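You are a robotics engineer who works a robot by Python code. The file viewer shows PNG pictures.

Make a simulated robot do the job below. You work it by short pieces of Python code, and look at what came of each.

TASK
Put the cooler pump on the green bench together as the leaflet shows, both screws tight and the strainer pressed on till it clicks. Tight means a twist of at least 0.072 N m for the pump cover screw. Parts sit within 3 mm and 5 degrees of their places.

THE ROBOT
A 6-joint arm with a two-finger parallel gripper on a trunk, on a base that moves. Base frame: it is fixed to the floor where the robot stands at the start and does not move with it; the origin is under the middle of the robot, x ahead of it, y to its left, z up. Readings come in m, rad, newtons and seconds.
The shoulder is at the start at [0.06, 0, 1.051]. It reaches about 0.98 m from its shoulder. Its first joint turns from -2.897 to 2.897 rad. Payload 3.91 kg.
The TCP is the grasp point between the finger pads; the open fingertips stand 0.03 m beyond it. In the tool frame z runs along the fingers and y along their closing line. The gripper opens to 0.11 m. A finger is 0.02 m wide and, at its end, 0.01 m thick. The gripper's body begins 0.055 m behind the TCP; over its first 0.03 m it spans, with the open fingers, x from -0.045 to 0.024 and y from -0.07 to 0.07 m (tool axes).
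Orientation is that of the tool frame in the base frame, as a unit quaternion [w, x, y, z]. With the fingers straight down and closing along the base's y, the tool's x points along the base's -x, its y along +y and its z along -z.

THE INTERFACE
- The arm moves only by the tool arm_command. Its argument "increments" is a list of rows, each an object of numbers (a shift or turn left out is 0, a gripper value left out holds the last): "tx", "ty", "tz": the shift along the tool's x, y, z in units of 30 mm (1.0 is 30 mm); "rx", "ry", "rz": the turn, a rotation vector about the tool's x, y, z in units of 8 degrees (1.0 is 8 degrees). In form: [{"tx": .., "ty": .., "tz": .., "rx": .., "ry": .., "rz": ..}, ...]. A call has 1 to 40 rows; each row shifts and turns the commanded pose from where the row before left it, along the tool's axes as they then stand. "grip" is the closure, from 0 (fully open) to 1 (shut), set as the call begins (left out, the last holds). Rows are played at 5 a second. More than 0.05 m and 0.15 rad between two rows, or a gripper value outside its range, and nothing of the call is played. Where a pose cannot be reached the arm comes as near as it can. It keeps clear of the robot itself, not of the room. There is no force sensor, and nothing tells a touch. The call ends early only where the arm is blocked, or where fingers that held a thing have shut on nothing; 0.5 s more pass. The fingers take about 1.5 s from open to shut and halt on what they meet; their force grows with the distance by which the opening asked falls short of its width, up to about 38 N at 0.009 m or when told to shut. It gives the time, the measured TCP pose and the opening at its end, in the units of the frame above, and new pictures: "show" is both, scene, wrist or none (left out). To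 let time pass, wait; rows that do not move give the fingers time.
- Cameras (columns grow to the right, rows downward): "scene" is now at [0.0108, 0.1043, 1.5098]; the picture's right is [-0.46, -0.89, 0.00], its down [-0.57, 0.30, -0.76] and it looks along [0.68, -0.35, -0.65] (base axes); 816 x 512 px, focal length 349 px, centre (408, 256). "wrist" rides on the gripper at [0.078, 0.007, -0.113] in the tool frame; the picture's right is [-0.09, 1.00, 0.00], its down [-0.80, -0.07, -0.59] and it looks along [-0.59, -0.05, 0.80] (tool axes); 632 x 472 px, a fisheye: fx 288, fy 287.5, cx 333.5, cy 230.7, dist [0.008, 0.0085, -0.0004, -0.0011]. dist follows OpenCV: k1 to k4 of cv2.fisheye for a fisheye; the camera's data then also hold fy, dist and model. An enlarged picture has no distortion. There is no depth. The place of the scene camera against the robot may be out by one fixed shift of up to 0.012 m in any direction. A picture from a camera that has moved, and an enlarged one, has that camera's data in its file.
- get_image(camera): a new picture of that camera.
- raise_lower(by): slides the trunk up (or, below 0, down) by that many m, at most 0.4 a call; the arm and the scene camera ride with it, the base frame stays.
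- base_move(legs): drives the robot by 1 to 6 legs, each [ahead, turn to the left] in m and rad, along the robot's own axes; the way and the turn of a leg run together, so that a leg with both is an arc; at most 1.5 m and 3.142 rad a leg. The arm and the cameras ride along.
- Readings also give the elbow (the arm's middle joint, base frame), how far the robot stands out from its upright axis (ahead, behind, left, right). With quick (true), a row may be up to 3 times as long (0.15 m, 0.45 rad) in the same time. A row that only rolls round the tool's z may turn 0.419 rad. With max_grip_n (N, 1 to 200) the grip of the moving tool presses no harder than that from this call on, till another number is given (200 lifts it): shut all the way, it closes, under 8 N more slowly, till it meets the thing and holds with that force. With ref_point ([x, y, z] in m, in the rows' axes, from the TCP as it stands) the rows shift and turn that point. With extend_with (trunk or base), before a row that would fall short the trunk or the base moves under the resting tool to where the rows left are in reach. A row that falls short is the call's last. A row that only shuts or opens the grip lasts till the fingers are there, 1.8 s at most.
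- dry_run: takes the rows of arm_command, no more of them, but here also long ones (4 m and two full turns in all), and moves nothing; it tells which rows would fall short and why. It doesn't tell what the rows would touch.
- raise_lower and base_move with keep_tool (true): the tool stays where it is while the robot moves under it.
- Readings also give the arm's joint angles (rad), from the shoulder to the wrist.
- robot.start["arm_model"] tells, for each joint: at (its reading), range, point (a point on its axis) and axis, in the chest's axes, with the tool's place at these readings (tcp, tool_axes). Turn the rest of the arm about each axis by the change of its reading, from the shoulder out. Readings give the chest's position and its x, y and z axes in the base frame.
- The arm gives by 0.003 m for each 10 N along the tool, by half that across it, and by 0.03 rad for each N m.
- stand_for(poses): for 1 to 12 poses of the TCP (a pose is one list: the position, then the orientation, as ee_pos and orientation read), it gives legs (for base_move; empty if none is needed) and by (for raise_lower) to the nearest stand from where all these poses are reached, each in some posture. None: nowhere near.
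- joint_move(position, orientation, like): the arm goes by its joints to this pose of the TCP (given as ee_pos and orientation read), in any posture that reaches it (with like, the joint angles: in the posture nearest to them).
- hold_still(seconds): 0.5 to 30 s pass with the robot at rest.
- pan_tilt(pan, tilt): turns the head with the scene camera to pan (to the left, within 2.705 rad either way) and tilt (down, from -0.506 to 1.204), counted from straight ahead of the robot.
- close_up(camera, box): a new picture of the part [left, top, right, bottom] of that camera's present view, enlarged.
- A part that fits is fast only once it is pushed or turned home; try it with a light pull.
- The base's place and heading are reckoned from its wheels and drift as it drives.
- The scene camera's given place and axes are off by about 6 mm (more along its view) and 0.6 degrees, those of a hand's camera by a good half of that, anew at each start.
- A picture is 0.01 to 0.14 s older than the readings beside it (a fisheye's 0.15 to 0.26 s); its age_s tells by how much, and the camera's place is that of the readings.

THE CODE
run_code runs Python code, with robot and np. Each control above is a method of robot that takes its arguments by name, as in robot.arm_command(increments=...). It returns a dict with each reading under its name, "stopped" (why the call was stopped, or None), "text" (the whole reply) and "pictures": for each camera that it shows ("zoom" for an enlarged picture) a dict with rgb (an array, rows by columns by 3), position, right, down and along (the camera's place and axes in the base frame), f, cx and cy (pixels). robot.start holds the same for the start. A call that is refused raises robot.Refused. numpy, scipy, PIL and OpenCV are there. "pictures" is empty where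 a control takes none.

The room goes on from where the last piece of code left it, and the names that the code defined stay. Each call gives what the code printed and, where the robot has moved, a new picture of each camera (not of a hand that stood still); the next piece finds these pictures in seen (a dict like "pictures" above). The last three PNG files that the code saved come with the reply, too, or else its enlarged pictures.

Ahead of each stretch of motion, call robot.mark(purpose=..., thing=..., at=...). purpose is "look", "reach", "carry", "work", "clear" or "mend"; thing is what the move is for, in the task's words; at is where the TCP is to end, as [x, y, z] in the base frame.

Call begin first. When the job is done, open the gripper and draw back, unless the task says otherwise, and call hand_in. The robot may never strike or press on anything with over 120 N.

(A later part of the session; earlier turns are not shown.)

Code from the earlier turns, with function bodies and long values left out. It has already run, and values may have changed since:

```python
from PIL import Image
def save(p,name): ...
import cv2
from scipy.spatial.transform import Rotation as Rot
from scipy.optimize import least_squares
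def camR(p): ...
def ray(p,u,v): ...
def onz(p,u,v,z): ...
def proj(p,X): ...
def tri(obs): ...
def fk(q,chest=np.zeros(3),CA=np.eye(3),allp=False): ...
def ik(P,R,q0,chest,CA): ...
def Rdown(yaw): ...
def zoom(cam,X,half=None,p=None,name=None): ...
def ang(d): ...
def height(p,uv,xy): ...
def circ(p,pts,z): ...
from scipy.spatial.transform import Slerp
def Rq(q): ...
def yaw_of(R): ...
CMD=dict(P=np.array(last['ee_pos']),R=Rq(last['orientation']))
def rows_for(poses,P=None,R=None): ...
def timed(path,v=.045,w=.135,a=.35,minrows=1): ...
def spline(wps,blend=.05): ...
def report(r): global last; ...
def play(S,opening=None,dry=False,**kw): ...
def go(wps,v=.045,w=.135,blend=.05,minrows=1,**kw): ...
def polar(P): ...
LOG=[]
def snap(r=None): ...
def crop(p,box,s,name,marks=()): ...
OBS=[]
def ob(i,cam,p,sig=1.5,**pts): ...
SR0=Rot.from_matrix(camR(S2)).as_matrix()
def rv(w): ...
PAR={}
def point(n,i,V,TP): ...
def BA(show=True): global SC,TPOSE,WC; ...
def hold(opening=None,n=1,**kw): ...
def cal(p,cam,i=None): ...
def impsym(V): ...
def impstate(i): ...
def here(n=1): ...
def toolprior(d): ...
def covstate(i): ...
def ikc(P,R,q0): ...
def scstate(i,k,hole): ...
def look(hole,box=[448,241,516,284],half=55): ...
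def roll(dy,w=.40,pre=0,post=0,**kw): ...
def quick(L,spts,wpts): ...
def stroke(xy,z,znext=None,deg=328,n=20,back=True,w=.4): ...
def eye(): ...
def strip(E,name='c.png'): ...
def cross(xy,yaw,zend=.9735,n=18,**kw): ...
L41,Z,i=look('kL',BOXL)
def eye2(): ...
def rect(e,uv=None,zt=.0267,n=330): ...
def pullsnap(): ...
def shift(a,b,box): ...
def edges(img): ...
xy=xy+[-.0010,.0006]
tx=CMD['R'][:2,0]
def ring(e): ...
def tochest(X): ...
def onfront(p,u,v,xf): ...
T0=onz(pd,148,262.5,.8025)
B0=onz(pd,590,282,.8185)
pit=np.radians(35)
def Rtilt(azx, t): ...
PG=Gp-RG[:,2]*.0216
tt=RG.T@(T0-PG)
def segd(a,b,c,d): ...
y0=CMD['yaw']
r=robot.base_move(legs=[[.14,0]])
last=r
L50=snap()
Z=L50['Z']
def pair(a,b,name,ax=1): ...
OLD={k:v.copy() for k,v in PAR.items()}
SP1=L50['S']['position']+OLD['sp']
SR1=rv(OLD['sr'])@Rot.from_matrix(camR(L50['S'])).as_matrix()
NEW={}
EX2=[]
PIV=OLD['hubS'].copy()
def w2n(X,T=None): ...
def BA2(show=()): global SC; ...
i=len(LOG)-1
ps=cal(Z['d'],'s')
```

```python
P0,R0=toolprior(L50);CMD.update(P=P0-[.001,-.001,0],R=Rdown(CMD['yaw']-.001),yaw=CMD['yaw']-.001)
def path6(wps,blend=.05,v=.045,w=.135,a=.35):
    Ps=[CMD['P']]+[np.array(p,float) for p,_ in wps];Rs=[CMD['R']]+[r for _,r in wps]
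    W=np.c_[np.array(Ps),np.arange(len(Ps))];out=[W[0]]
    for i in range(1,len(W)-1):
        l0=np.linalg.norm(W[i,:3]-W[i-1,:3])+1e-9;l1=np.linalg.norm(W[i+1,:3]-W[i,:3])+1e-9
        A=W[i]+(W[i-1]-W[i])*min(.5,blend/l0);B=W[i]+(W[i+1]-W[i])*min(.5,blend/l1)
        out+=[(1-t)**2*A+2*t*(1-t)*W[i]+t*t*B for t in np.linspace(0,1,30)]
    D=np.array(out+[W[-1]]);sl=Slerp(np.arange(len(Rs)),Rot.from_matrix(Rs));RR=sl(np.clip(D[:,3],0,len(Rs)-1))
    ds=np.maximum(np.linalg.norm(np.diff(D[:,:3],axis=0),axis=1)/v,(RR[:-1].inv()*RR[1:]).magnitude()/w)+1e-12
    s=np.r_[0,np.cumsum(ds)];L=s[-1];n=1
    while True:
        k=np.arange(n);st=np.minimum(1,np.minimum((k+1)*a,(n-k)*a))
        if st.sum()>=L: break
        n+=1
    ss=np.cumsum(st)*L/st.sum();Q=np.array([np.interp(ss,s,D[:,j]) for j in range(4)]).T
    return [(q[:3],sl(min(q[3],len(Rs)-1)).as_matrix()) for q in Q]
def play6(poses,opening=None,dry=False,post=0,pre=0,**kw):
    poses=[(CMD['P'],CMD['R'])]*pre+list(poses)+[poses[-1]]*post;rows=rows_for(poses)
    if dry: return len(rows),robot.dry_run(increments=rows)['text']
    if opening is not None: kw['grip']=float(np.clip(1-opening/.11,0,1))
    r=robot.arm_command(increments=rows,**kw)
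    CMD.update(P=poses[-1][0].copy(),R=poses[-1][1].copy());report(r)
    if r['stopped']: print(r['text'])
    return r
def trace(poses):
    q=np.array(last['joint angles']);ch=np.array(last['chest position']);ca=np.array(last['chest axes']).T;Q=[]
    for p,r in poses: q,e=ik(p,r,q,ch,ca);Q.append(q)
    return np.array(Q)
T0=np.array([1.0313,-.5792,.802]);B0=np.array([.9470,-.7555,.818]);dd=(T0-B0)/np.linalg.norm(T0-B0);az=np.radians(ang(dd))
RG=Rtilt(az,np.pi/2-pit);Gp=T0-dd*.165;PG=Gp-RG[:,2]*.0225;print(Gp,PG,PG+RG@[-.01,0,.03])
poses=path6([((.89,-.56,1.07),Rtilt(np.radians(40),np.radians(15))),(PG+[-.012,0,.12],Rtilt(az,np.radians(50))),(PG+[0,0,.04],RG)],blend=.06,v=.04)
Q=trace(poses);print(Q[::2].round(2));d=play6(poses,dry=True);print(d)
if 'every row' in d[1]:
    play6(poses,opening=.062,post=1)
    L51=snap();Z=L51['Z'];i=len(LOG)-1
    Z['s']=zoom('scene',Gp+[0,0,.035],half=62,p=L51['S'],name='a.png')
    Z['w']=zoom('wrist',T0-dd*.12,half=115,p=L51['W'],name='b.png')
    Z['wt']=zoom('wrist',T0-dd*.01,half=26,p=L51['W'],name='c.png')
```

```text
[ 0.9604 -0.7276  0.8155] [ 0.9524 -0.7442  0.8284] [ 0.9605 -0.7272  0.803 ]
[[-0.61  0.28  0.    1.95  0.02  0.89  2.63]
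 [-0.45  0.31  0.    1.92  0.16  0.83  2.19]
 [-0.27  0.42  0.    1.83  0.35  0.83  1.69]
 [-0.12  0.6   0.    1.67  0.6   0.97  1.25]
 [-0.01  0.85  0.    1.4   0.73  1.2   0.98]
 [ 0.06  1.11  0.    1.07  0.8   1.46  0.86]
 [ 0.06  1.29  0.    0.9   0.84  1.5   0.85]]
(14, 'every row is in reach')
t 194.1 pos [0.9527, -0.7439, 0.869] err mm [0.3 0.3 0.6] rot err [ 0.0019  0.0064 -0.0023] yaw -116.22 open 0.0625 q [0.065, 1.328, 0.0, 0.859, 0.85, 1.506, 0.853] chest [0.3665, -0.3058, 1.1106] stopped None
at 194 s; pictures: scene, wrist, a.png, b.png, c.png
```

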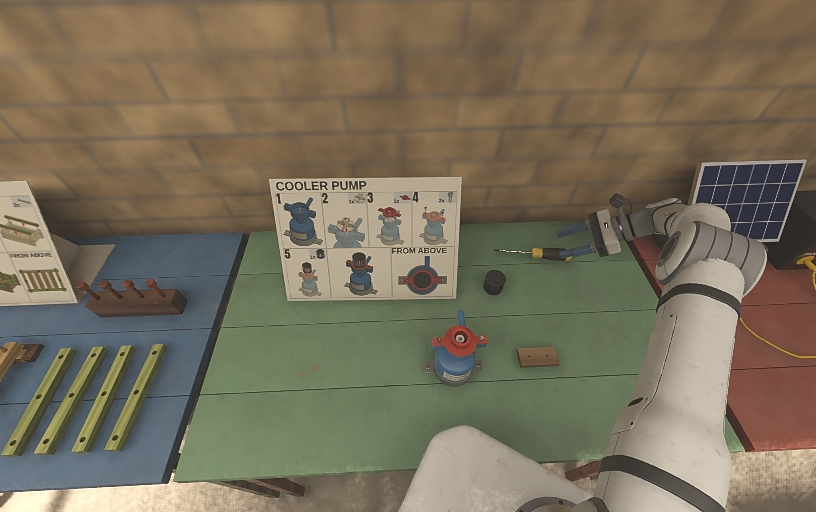

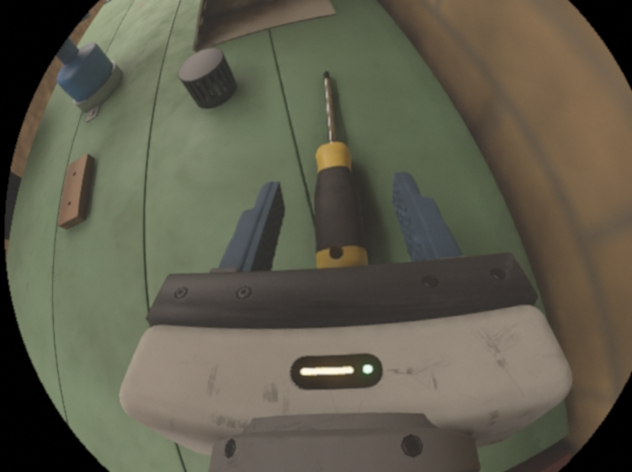

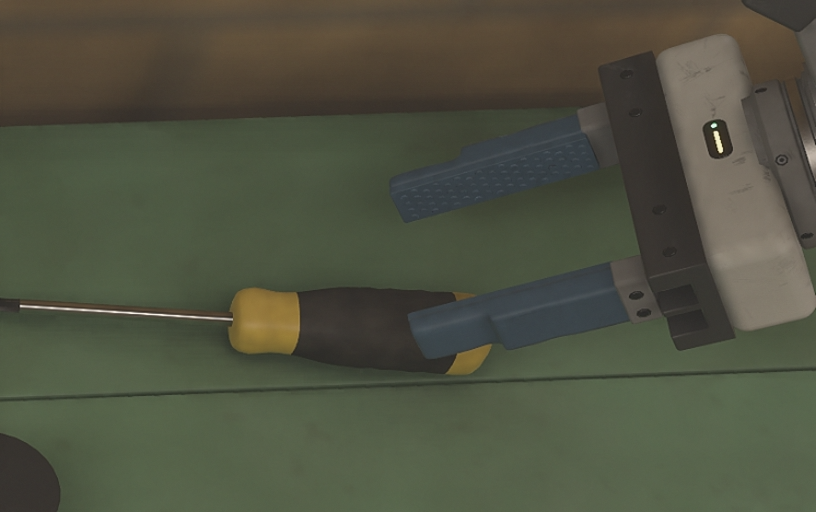

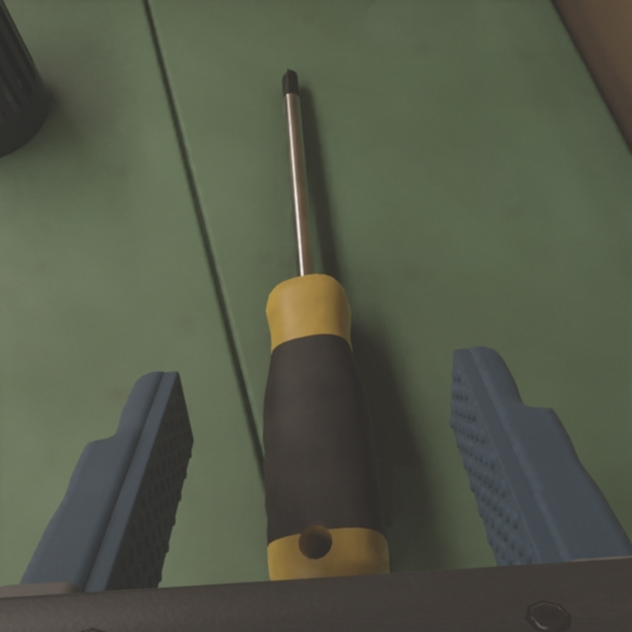

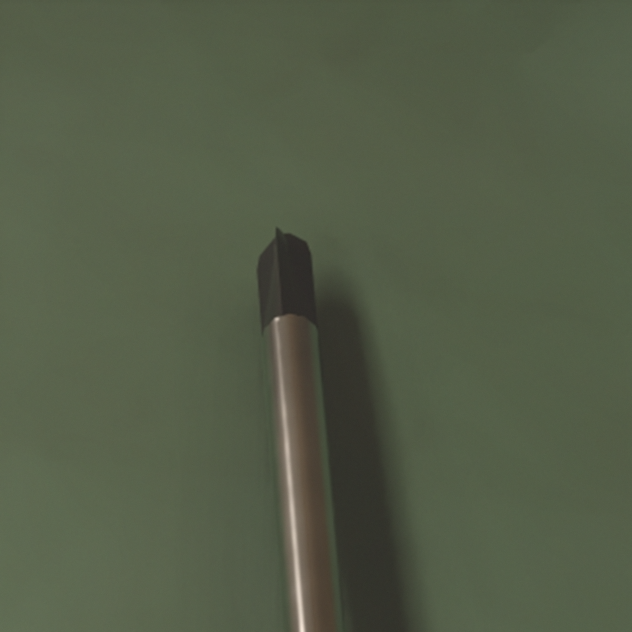

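```python
def same(zold,X,half):
    return zoom('scene',X,half=half,p=L50['S'])
Zp=same(L50['Z']['p'],(.748,-.349,.93),36);Zb=same(None,(.712,-.535,.81),34);Zd=same(None,(.98,-.675,.81),48);Zst=same(None,(.913,-.522,.82),34)
sp_=shift(L50['Z']['p']['rgb'],Zp['rgb'],(80,80,760,460))[0];sb_=shift(L50['Z']['b']['rgb'],Zb['rgb'],(120,110,720,430))[0];sd_=shift(L50['Z']['d']['rgb'],Zd['rgb'],(110,215,560,380))[0];print(sp_,sb_,sd_,Zp['cx']-L50['Z']['p']['cx'])
OBS[:]=[o for o in OBS if o[1]=='w']
SP1=L51['S']['position']+OLD['sp'];SR1=rv(OLD['sr'])@Rot.from_matrix(camR(L51['S'])).as_matrix();NEW['sp']*=0;NEW['sr']*=0
mv=lambda s,**k:{n:(u+s[0],v+s[1]) for n,(u,v) in k.items()}
ob(i,'s',Zp,**mv(sp_,n1=(174,250),n2=(664,229),hubS=(419.5,238),lugLlow=(108,363)))
ob(i,'s',Zb,**mv(sb_,bBL=(175,168),bBR=(615,147),bFR=(682,352),bFL=(225,374)))
ob(i,'s',Zd,sig=2.5,**mv(sd_,dtip=(78,246),dneck=(402,266),dhole=(700.5,261.5)))
ob(i,'s',Z['s'],t_1=(627,74),t_2=(635.5,113),t_3=(659,210),t_led=(713.5,125.5),t_4=(761,91))
ob(i,'s',Z['s'],sig=2.5,f_pf=(406,223),f_pn=(391,191),f_mn=(408,315))
ob(i,'w',Z['w'],sig=2,dhole=(315,542));ob(i,'w',Z['wt'],sig=4,dtip=(284,236))
BA2(['T','sp','sr','dtip','dneck','dhole','p%d'%i,'r%d'%i]);P,R=TPOSE[i]
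print('true-cmd',(P-CMD['P'])*1e3,Rot.from_matrix(R@CMD['R'].T).as_rotvec())
pw=cal(Z['w'],'w',i);h1=onz(pw,320,480,.8165);h2=onz(pw,309,312,.812);print(h1,h2,ang(NEW['dtip']-h1),R.T@(h1-P),R.T@(NEW['dtip']-P))
```

```text
[ 2.27 -3.55] [ 0.71 -2.23] [0.13 0.05] 0.0
rms 0.54 big []
sp [ 0.0006 -0.0014 -0.0009] [0.99 0.98 0.97]
sr [-0.0003 -0.0002  0.0003] [1.08 1.22 1.36]
T [ 0.002  -0.0022 -0.0016] [0.73 0.74 1.77]
p51 [ 0.0004 -0.0005  0.0003] [0.65 0.68 0.63]
r51 [-0.0002 -0.0015 -0.002 ] [2.81 2.74 2.68]
dtip [ 1.0284 -0.5762  0.805 ] [0.87 0.88 1.09]
dneck [ 0.9859 -0.6702  0.8102] [1.41 1.93 2.8 ]
dhole [ 0.9466 -0.7483  0.8308] [0.78 0.81 1.16]
true-cmd [ 0.1021 -0.3438  0.6217] [ 0.0022  0.0042 -0.0037]
[ 0.9574 -0.7296  0.8165] [ 0.9822 -0.6768  0.812 ] 65.16491819830566 [-0.0341 -0.0019  0.0429] [ 0.0534 -0.0046  0.1879]
at 194 s; pictures: 455_zoom.png, 456_zoom.png, 457_zoom.png
```

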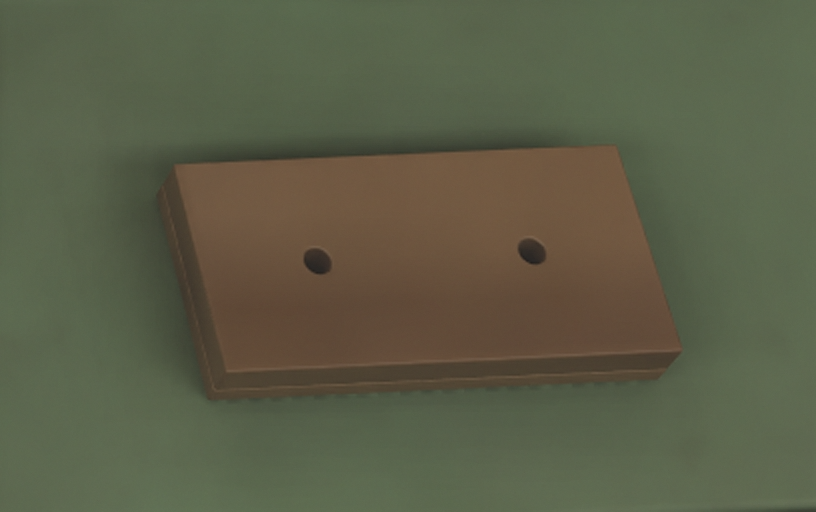

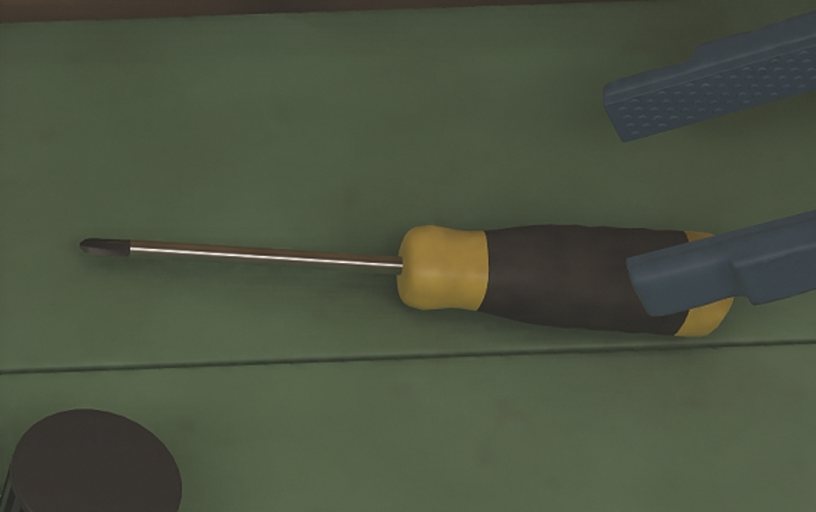

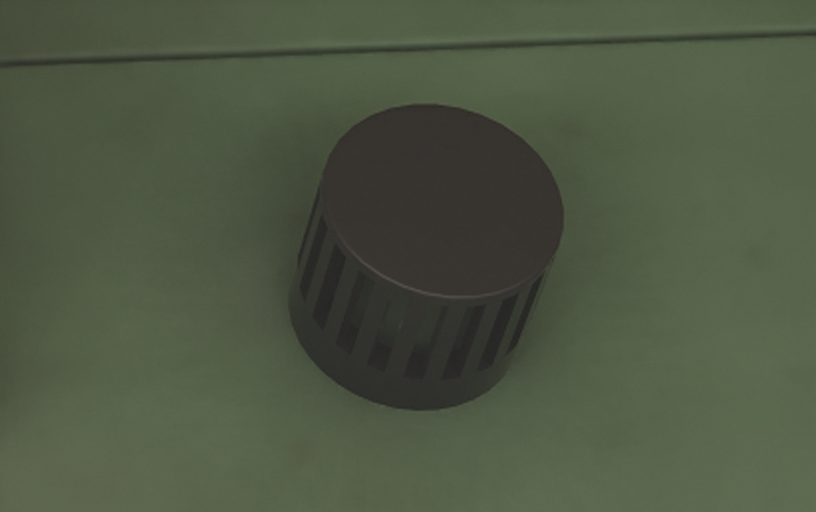

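```python
az=np.radians(65.3);RG=Rtilt(az,np.pi/2-pit);PG=PG-RG[:,1]*.0017;PG[2]=.8283
play6(path6([(PG+[0,0,.02],RG),(PG,RG)],blend=.008,v=.013))
play6([(PG,RG)],opening=0.,max_grip_n=200)
L52=snap();Z=L52['Z'];i=len(LOG)-1;L52['contact']=True
Z['s']=zoom('scene',Gp+[.01,.02,.015],half=68,p=L52['S'],name='a.png')
Z['w']=zoom('wrist',T0-dd*.12,half=115,p=L52['W'],name='b.png')
Z['wt']=zoom('wrist',NEW['dtip'],half=26,p=L52['W'],name='c.png')
```

```text
t 195.5 pos [0.9508, -0.7428, 0.8286] err mm [-0.1  0.7  0.3] rot err [0.0012 0.0068 0.0042] yaw -115.01 open 0.0625 q [0.063, 1.415, 0.0, 0.785, 0.841, 1.508, 0.834] chest [0.3665, -0.3058, 1.1106] stopped None
t 196.5 pos [0.9486, -0.7421, 0.8288] err mm [-2.3  1.4  0.5] rot err [-0.      0.0039  0.0006] yaw -114.95 open 0.0325 q [0.065, 1.412, 0.0, 0.792, 0.841, 1.504, 0.829] chest [0.3666, -0.3058, 1.1106] stopped None
at 197 s; pictures: scene, wrist, a.png, b.png, c.png
```

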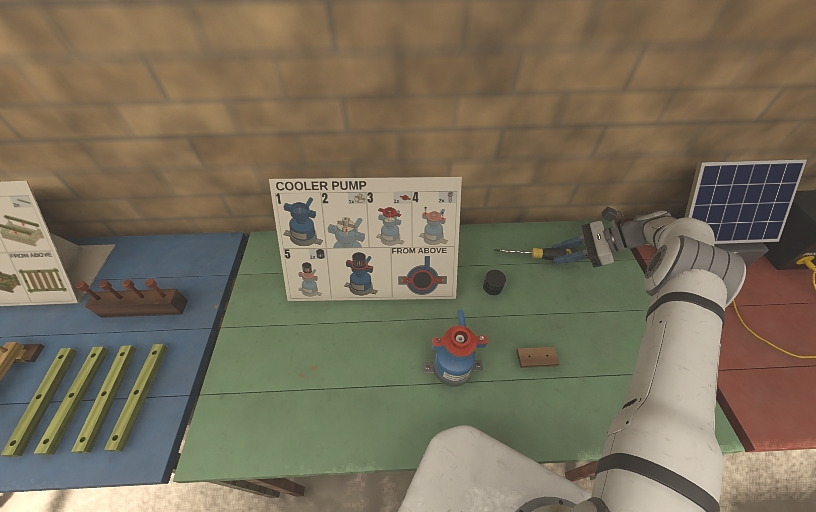

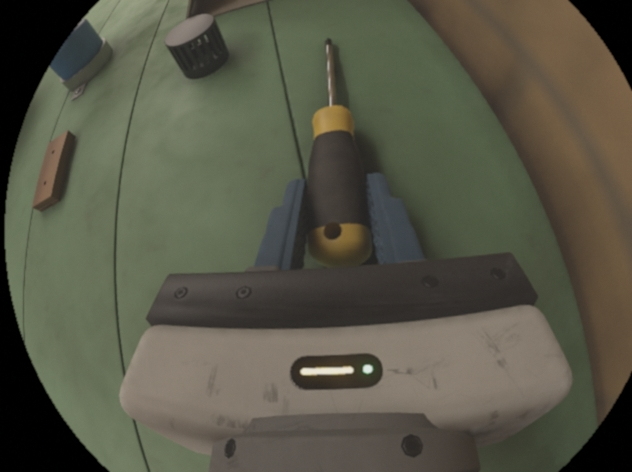

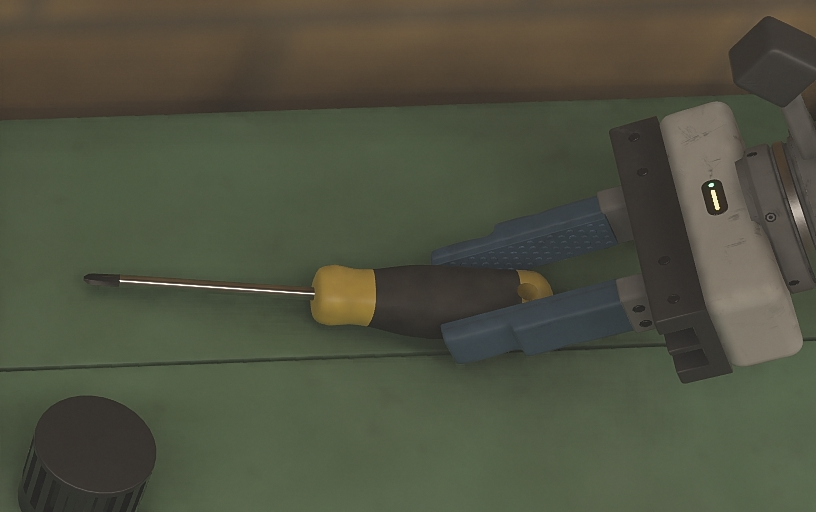

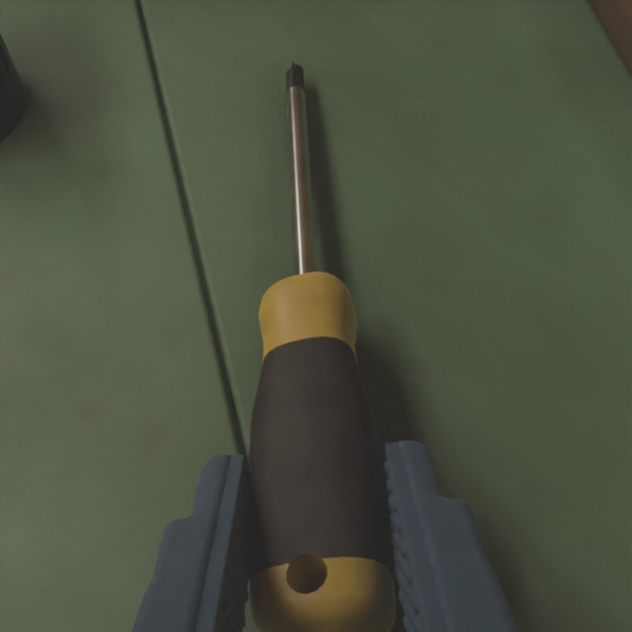

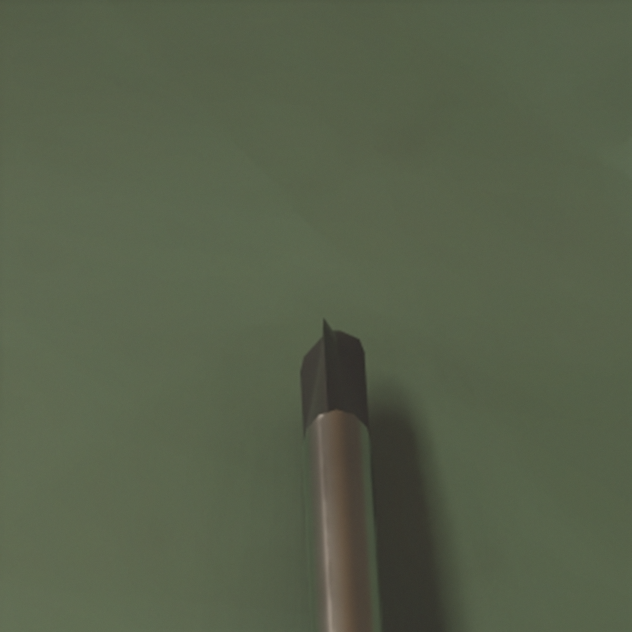

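```python
ob(i,'s',Z['s'],t_1=(634,137),t_2=(642,172),t_3=(664,261),t_led=(711,185),t_4=(752,154),t_dtipA=(82.5,279),t_dholeA=(528.5,291.5))
ob(i,'w',Z['w'],sig=2,t_dholeA=(307,573));ob(i,'w',Z['wt'],sig=4,t_dtipA=(331,332))
NEW.update(t_dtipA=tt.copy(),t_dholeA=np.array([0,0,0.]))
BA2(['t_dtipA','t_dholeA']);P,R=TPOSE[i];print(P+R@NEW['t_dtipA'])
def rectw(p,c,n=400,h=.006):
    g=np.linspace(h,-h,n);X,Y=np.meshgrid(g,g,indexing='ij');W=np.c_[X.ravel(),Y.ravel(),0*X.ravel()]+c
    m=proj(p,W).reshape(n,n,2).astype(np.float32)
    a=cv2.remap(np.asarray(p['rgb']).astype(np.uint8),m[...,0],m[...,1],cv2.INTER_CUBIC)
    return np.clip(255*(a/255.)**.8*1.2,0,255).astype(np.uint8)
N1=w2n(OLD['n1']);N2=w2n(OLD['n2']);print(N1,N2)
TPOSE[41]=toolprior(LOG[41]);p41=cal(L41['Z']['w2'],'w',41)
ZP0=cal(Zp,'s')
Image.fromarray(np.hstack([rectw(ZP0,N1),rectw(ZP0,N2),rectw(p41,onz(p41,295,297,.9404))])).save('a.png')
tt=NEW['t_dtipA'].copy();hh=NEW['t_dholeA'].copy();hh[1]=0
d_=(tt-hh);L_=np.linalg.norm(d_);al=np.arctan2(d_[0],d_[2])+np.arcsin(.015/L_);print(np.degrees(al))
```

```text
rms 0.47 big []
t_dtipA [0.0868 0.0005 0.1643] [0.29 0.36 0.81]
t_dholeA [-0.0007 -0.0027 -0.0068] [0.66 0.39 0.67]
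[ 1.0267 -0.5751  0.8056]
[ 0.7638 -0.3081  0.9404] [ 0.7439 -0.3874  0.9404]
31.547747668668514
at 197 s; pictures: a.png
```

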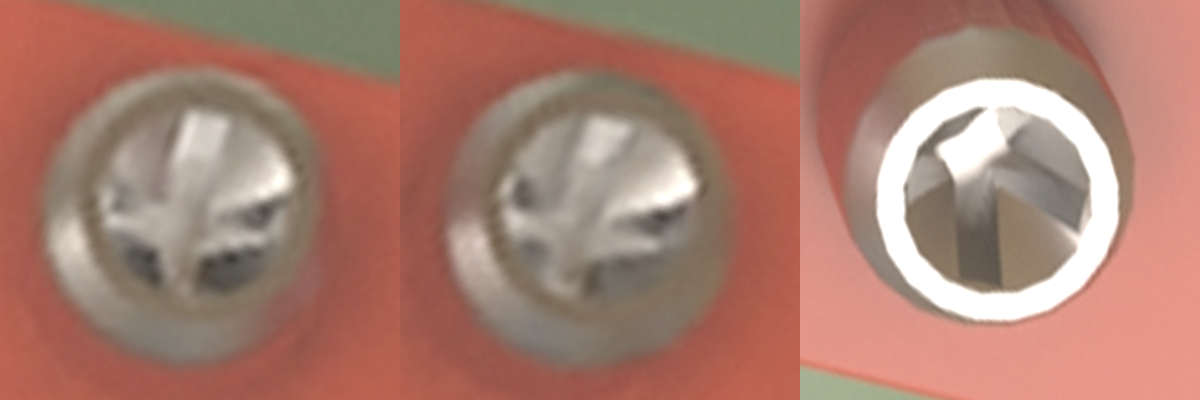

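```python
def tippose(X,phi,t): R=Rtilt(phi,t);return (np.array(X,float)-R@tt,R)
phi=np.radians(69)
poses=path6([(PG+[-.005,0,.09],RG),tippose((.87,-.56,.965),np.radians(67),np.radians(12)),tippose(N2+[0,-.012,.06],phi,-al),tippose(N2+[0,0,.014],phi,-al)],blend=.05,v=.04,w=.12)
Q=trace(poses);print(np.c_[Q[:,[0,1,3,4,5,6]].round(2),np.array([p+r@tt for p,r in poses]).round(3)]);d=play6(poses,dry=True);print(d)
assert 'every row' in d[1]
robot.mark(purpose='carry',thing='screwdriver to the second screw',at=[float(x) for x in poses[-1][0]])
play6(poses,post=2)
def dlook(N,c=None):
    L=snap();Z=L['Z']
    Z['w']=robot.close_up(camera='wrist',box=[299,14,359,59])['pictures']['zoom'];save(Z['w'],'a.png')
    Z['s']=zoom('scene',N+[-.003,-.004,0],half=30,p=L51['S'],name='b.png')
    Z['g']=zoom('scene',N+[0,0,.125],half=70,p=L51['S'])
    Z['wh']=robot.close_up(camera='wrist',box=[215,50,445,222])['pictures']['zoom']
    if c: Image.fromarray(np.hstack([Z['g']['rgb'],Z['wh']['rgb'][120:,100:500]]).astype(np.uint8)).save('c.png')
    print('stop',len(LOG)-1,'sway',(L['S']['position']-L51['S']['position'])*1e3);return L,Z,len(LOG)-1
L53,Z,i=dlook(N2,1)
```

```text
[[ 0.07   1.39   0.8    0.84   1.51   0.83   1.028 -0.576  0.819]
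 [ 0.07   1.33   0.85   0.84   1.52   0.84   1.026 -0.576  0.845]
 [ 0.07   1.24   0.93   0.84   1.53   0.84   1.021 -0.574  0.883]
 [ 0.07   1.14   1.05   0.8    1.48   0.84   1.009 -0.569  0.903]
 [ 0.06   1.01   1.19   0.72   1.39   0.84   0.992 -0.565  0.907]
 [ 0.04   0.88   1.32   0.64   1.31   0.87   0.97  -0.56   0.916]
 [ 0.02   0.76   1.44   0.55   1.24   0.91   0.947 -0.557  0.926]
 [ 0.     0.64   1.53   0.45   1.19   0.97   0.923 -0.556  0.937]
 [-0.02   0.53   1.61   0.34   1.15   1.04   0.898 -0.557  0.949]
 [-0.07   0.42   1.69   0.23   1.11   1.14   0.874 -0.551  0.959]
 [-0.14   0.32   1.79   0.12   1.06   1.25   0.854 -0.536  0.964]
 [-0.23   0.23   1.88   0.01   1.03   1.39   0.838 -0.514  0.965]
 [-0.33   0.16   1.95  -0.1    1.02   1.55   0.822 -0.494  0.967]
 [-0.44   0.1    2.01  -0.21   1.05   1.71   0.806 -0.473  0.971]
 [-0.57   0.05   2.05  -0.31   1.1    1.87   0.79  -0.454  0.976]
 [-0.7    0.02   2.07  -0.39   1.18   2.03   0.774 -0.434  0.983]
 [-0.84   0.01   2.08  -0.45   1.28   2.17   0.757 -0.418  0.991]
 [-0.94   0.02   2.09  -0.49   1.35   2.27   0.746 -0.403  0.989]
 [-0.97   0.05   2.13  -0.48   1.3    2.33   0.744 -0.391  0.967]
 [-0.98   0.07   2.15  -0.48   1.27   2.35   0.744 -0.387  0.954]]
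(20, 'every row is in reach')
t 201.0 pos [0.7453, -0.3764, 1.1402] err mm [-2.5 -0.3  0.4] rot err [0.0017 0.0018 0.0022] yaw -110.79 open 0.0325 q [-0.984, 0.07, 0.0, 2.145, -0.48, 1.276, 2.349] chest [0.3663, -0.3056, 1.1106] stopped None
stop 53 sway [-0.3  0.3  0. ]
at 201 s; pictures: scene, wrist, a.png, b.png, c.png
```

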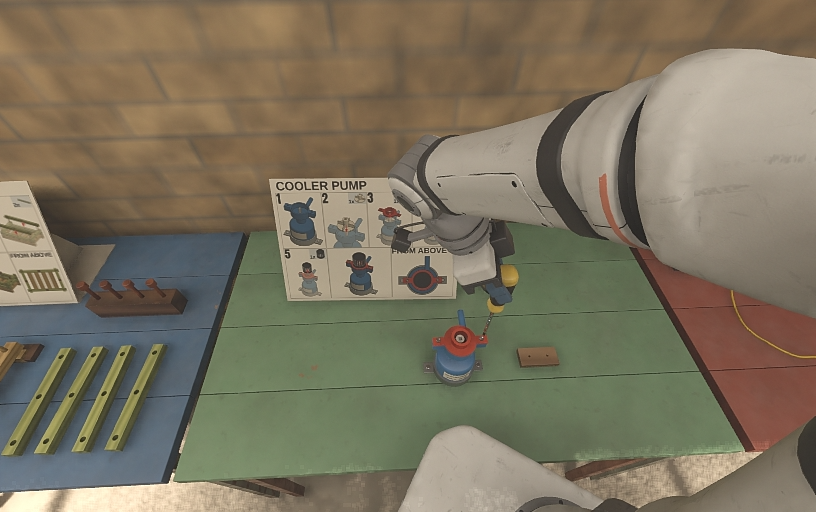

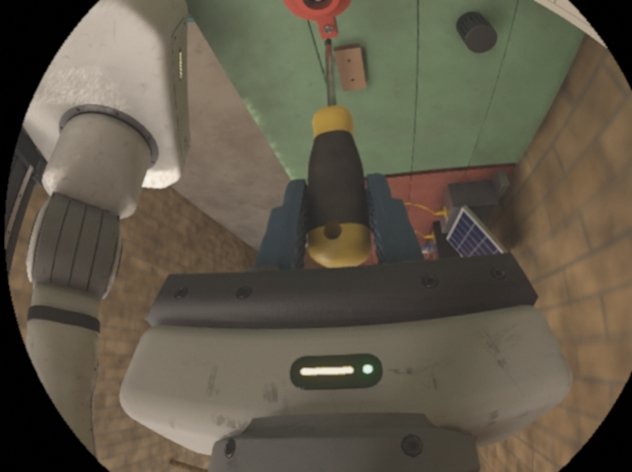

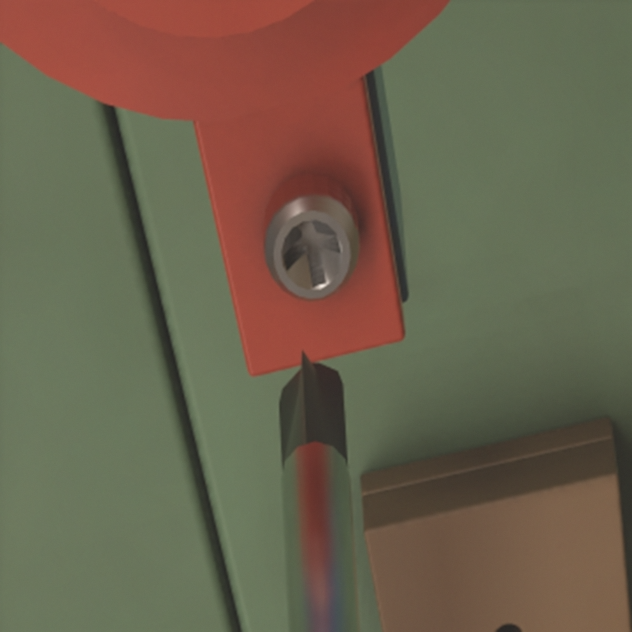

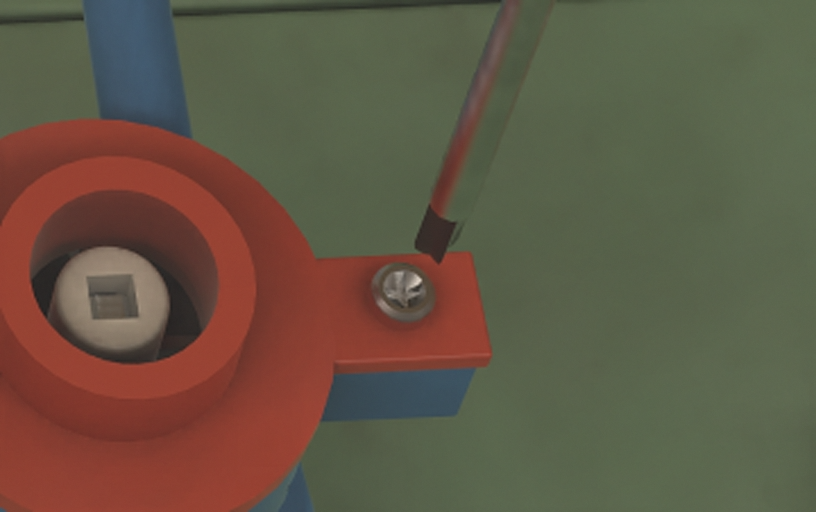

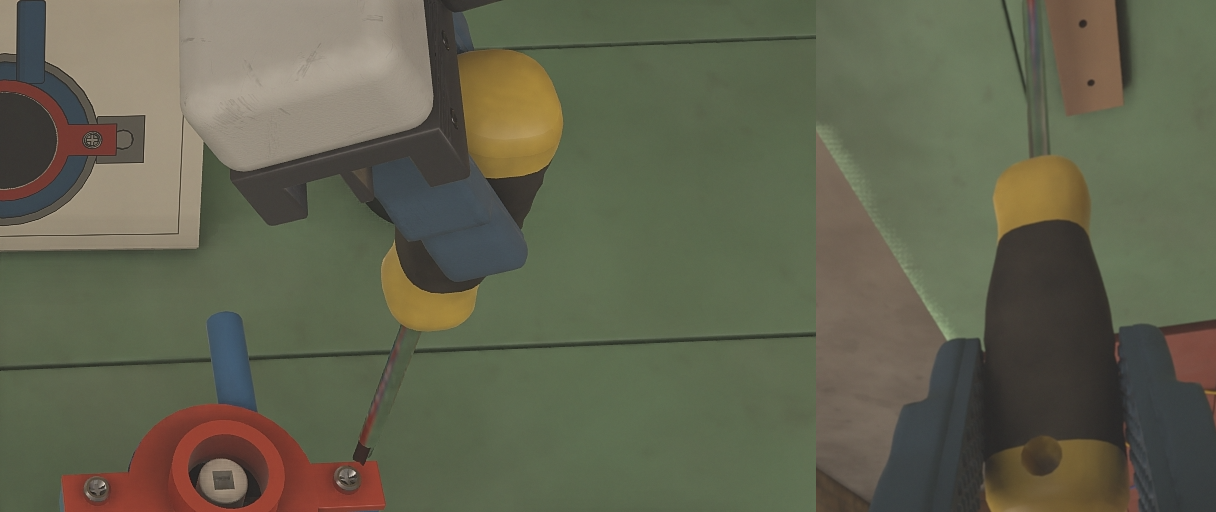

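```python
ob(i,'s',Z['s'],n2=(405.5,288),hubS=(112,296.5),t_dj=(446.5,208.5))
ob(i,'s',Z['g'],sig=1,n1=(97.5,487))
ob(i,'w',Z['w'],n2=(312.5,255),t_dj=(315,469))
ob(i,'w',Z['w'],sig=4,t_dtipA=(311,367))
NEW['t_dj']=tt-.014*np.array([np.sin(al),0,np.cos(al)])
BA2(['t_dtipA','t_dj','T']);P,R=TPOSE[i];N1=w2n(OLD['n1']);N2=w2n(OLD['n2'])
def plane(p,a,b): n=np.cross(ray(p,*a)[1],ray(p,*b)[1]);return n/np.linalg.norm(n)
n_s=np.cross(ray(cal(Z['s'],'s'),446.5,208.5)[1],ray(cal(Z['g'],'s'),411,329)[1])
n_w=np.cross(ray(cal(Z['w'],'w',i),315,469)[1],ray(cal(Z['wh'],'w',i),1040-816+100,156+120)[1])
ax=np.cross(n_s,n_w);ax/=np.linalg.norm(ax);ax*=-np.sign(ax[2]);DT=R.T@ax;print('axis',ax,DT)
J=P+R@NEW['t_dj'];Tp=P+R@NEW['t_dtipA'];print('junction',(J-N2)*1e3,'tip',(Tp-N2)*1e3,'bit len',(Tp-J)@ax,'true-cmd',(P-CMD['P'])*1e3)
crop(Z['w'],(255,330,375,490),5,'a.png');crop(Z['s'],(360,180,490,330),5,'b.png');crop(Zd,(65,220,165,275),8,'c.png')
```

```text
rms 0.57 big []
T [ 0.0013 -0.002  -0.0018] [0.55 0.55 1.6 ]
t_dtipA [0.0866 0.0005 0.1644] [0.21 0.26 0.8 ]
t_dj [0.079  0.0002 0.1523] [0.12 0.15 0.95]
axis [ 0.0045  0.0054 -1.    ] [0.5285 0.0019 0.8489]
junction [-1.7018 -0.9861 28.0963] tip [-1.3403 -0.9267 13.7869] bit len 0.014311021362986929 true-cmd [-1.6863 -0.8815 -0.1871]
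at 201 s; pictures: a.png, b.png, c.png
```

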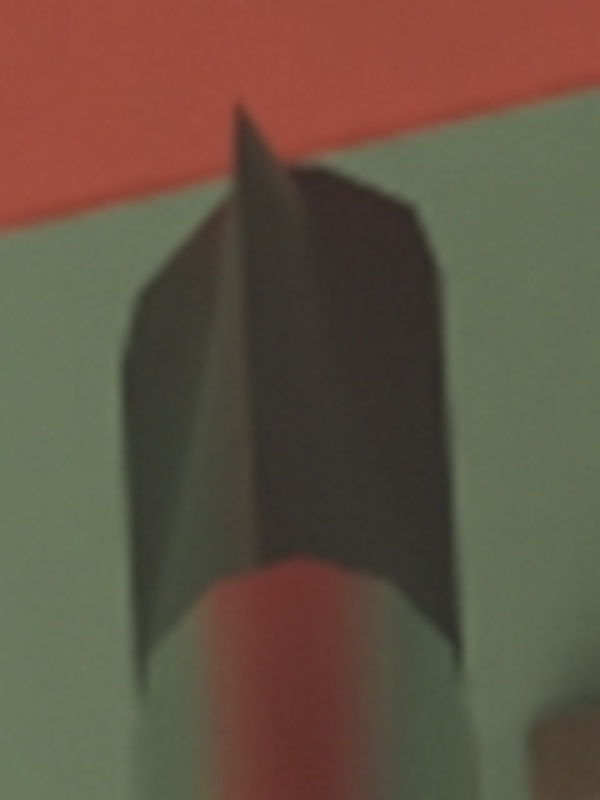

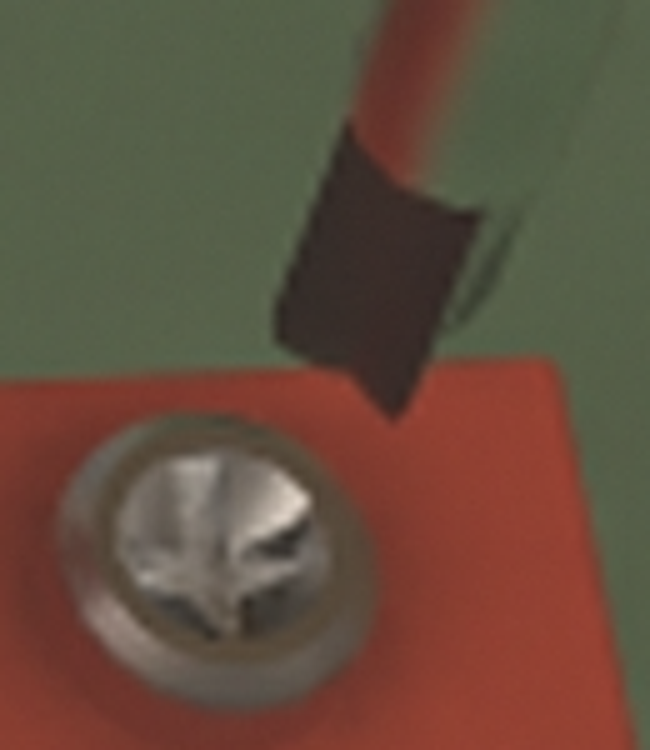

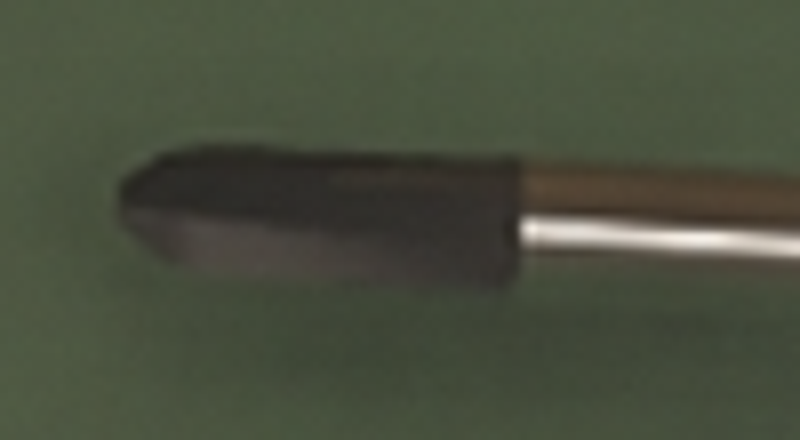

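```python
tt=NEW['t_dtipA'].copy()
def tipmove(steps,**kw):
    """steps: cumulative (dx,dy,dz,turn deg) of the tip from the present order"""
    X=CMD['P']+CMD['R']@tt;ps=[]
    for s in steps:
        R=rv([0,0,np.radians(s[3])])@CMD['R'];ps.append((X+np.array(s[:3])*1e-3-R@tt,R))
    return play6(ps,**kw)
tipmove([(.5,.3,-2.5,-1.2),(1.1,.7,-7,-2.7),(1.3,.9,-11,-3.5),(1.3,.9,-13.5,-3.5)],post=2)
L54,Z,i=dlook(N2)
```

```text
t 202.3 pos [0.75, -0.3747, 1.1271] err mm [0.2 0.7 0.8] rot err [0.0014 0.002  0.0004] yaw -114.39 open 0.0325 q [-0.976, 0.108, 0.0, 2.14, -0.463, 1.267, 2.405] chest [0.3663, -0.3055, 1.1106] stopped None
stop 54 sway [-0.3  0.4  0. ]
at 202 s; pictures: scene, wrist, a.png, b.png
```

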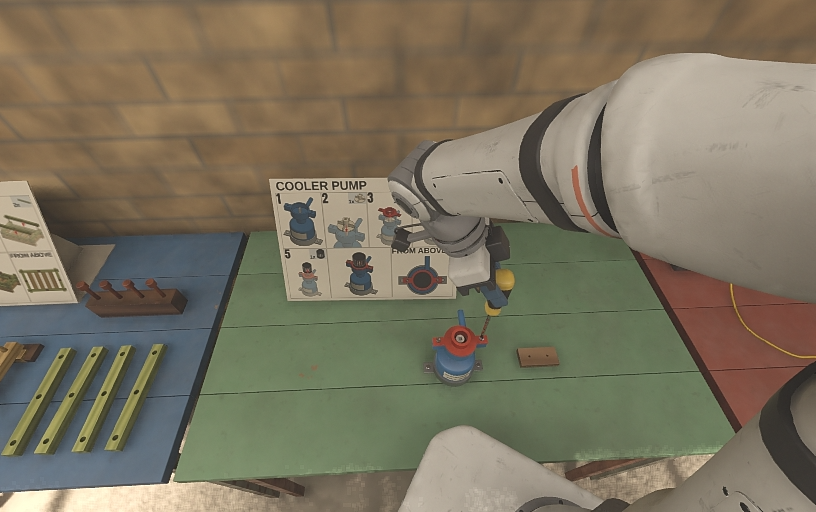

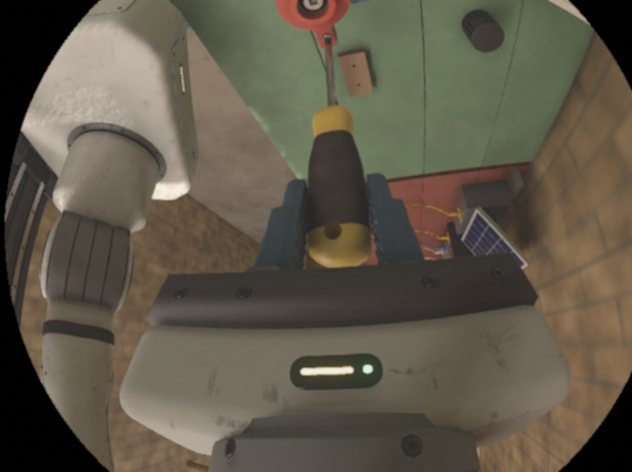

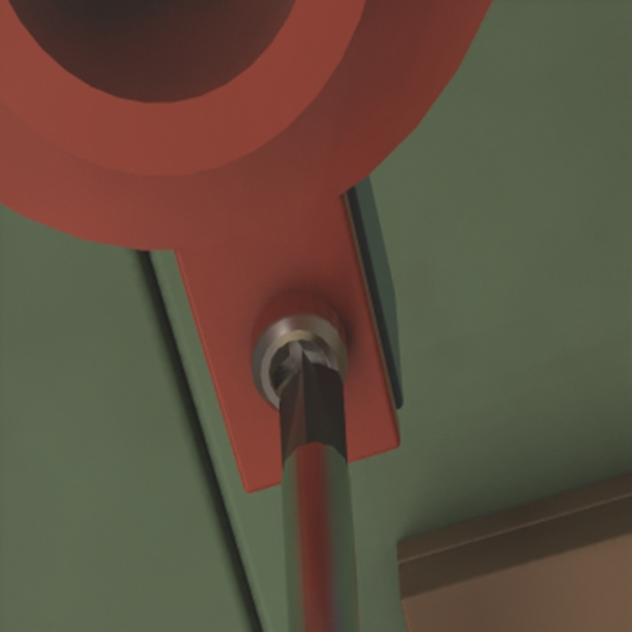

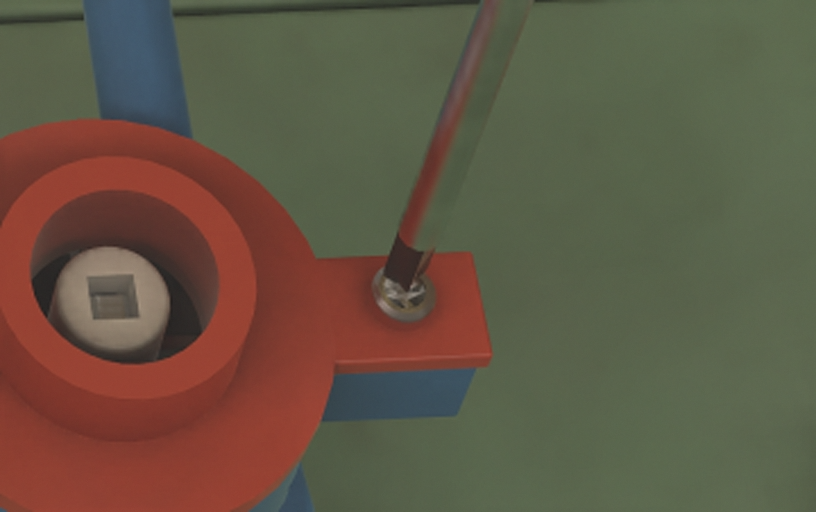

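```python
def dstate(i,N,sj,wj,wn):
    """junction of bit and shaft against the screw, from both pictures"""
    L=LOG[i];P0,R0=toolprior(L);ps=cal(L['Z']['s'],'s');pw=cal(L['Z']['w'],'w')
    ps['position']=ps['position']+(L['S']['position']-L53['S']['position'])
    def f(x):
        J=N+x[:3];Pc=P0+x[3:6]
        return np.r_[proj(ps,J)[0]-proj(ps,N)[0]-np.array(sj),proj(pw,R0.T@(J-Pc))[0]-wj,proj(pw,R0.T@(N-Pc))[0]-wn,x[3:6]/.005]
    s=least_squares(f,np.zeros(6),x_scale=.001);print('junction-screw mm',(s.x[:3]*1e3).round(2),'tip depth',round(14.3-s.x[2]*1e3,2),s.fun[:6].round(1));return s.x[:3]*1e3
e=dstate(i,N2,(416.5-405.5,237.5-288),(315,469),(301,371))
tipmove([(-e[0]*.8,-e[1]*.8,-.7,0),(-e[0]*.8,-e[1]*.8,-2.5,0),(-e[0]*.8,-e[1]*.8,-5,0),(-e[0]*.8,-e[1]*.8,-7.5,0)],post=2)
L55,Z,i=dlook(N2,1);L55['contact']=True
```

```text
junction-screw mm [ 0.87  0.33 14.63] tip depth -0.33 [ 1.6 -1.3 -0.9 -0.8  0.9  0.8]
t 203.6 pos [0.7495, -0.3744, 1.1235] err mm [0.4 1.3 4.7] rot err [-0.0031  0.0089  0.0003] yaw -114.24 open 0.0325 q [-0.979, 0.12, 0.0, 2.138, -0.468, 1.267, 2.412] chest [0.3653, -0.3063, 1.1104] stopped None
stop 55 sway [-1.   0.4  0.2]
at 204 s; pictures: scene, wrist, a.png, b.png, c.png
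```

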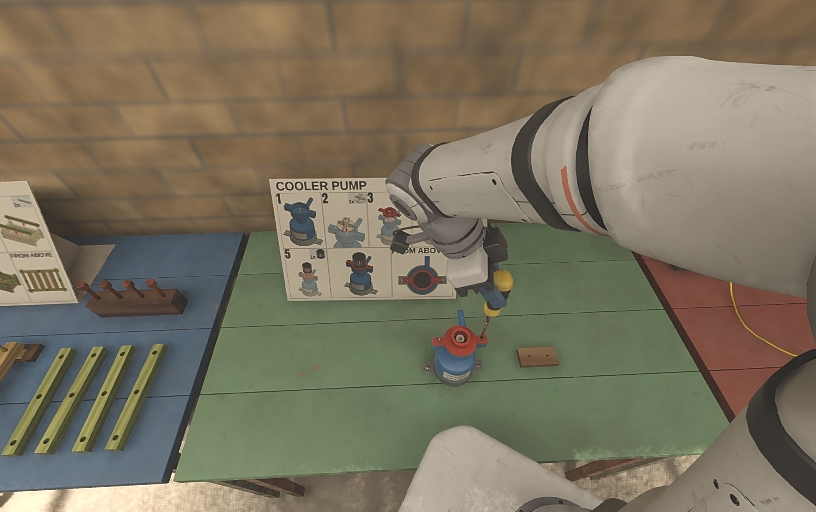

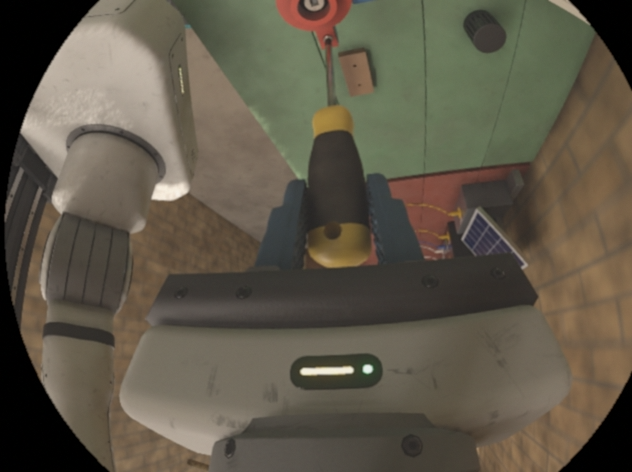

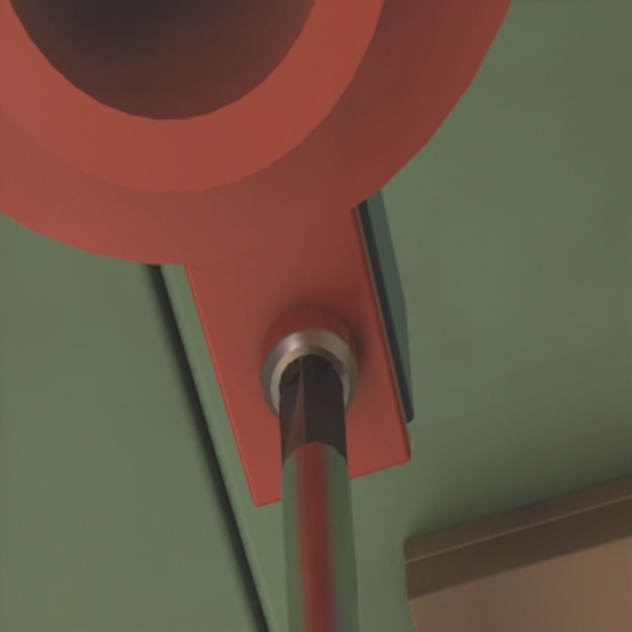

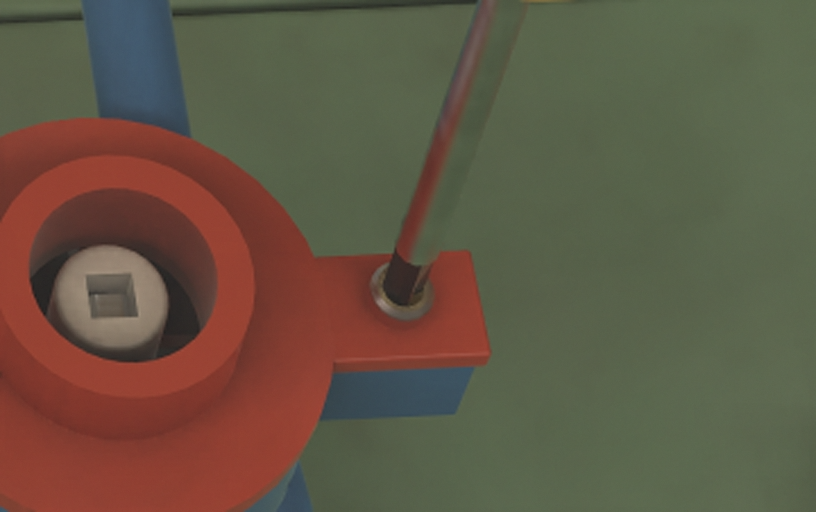

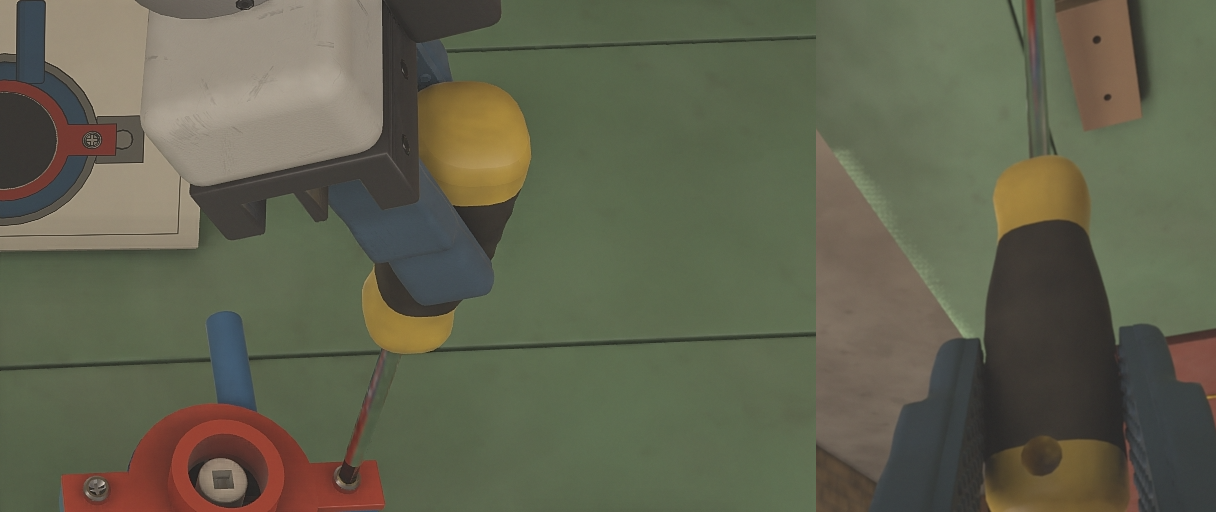

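```python
e=dstate(i,N2,(414.5-403.5,249.5-286.5),(315,469),(310.5,386))
robot.mark(purpose='work',thing='second screw',at=[float(x) for x in CMD['P']])
tipmove([(0,0,0,-a) for a in (2,6,10,14,18,22,24)],post=2)
L56,Z,i=dlook(N2,1);L56['contact']=True
```

```text
junction-screw mm [ 0.08  0.28 11.84] tip depth 2.46 [ 0.9 -0.8 -0.5 -0.5  0.5  0.5]
t 205.5 pos [0.7528, -0.3788, 1.1233] err mm [-0.5 -0.3  4.5] rot err [-0.0015  0.0095  0.0132] yaw -137.56 open 0.0325 q [-0.895, 0.194, 0.0, 2.04, -0.321, 1.382, 2.642] chest [0.3651, -0.3061, 1.1102] stopped None
stop 56 sway [-1.2  0.7  0.1]
at 206 s; pictures: scene, wrist, a.png, b.png, c.png
```

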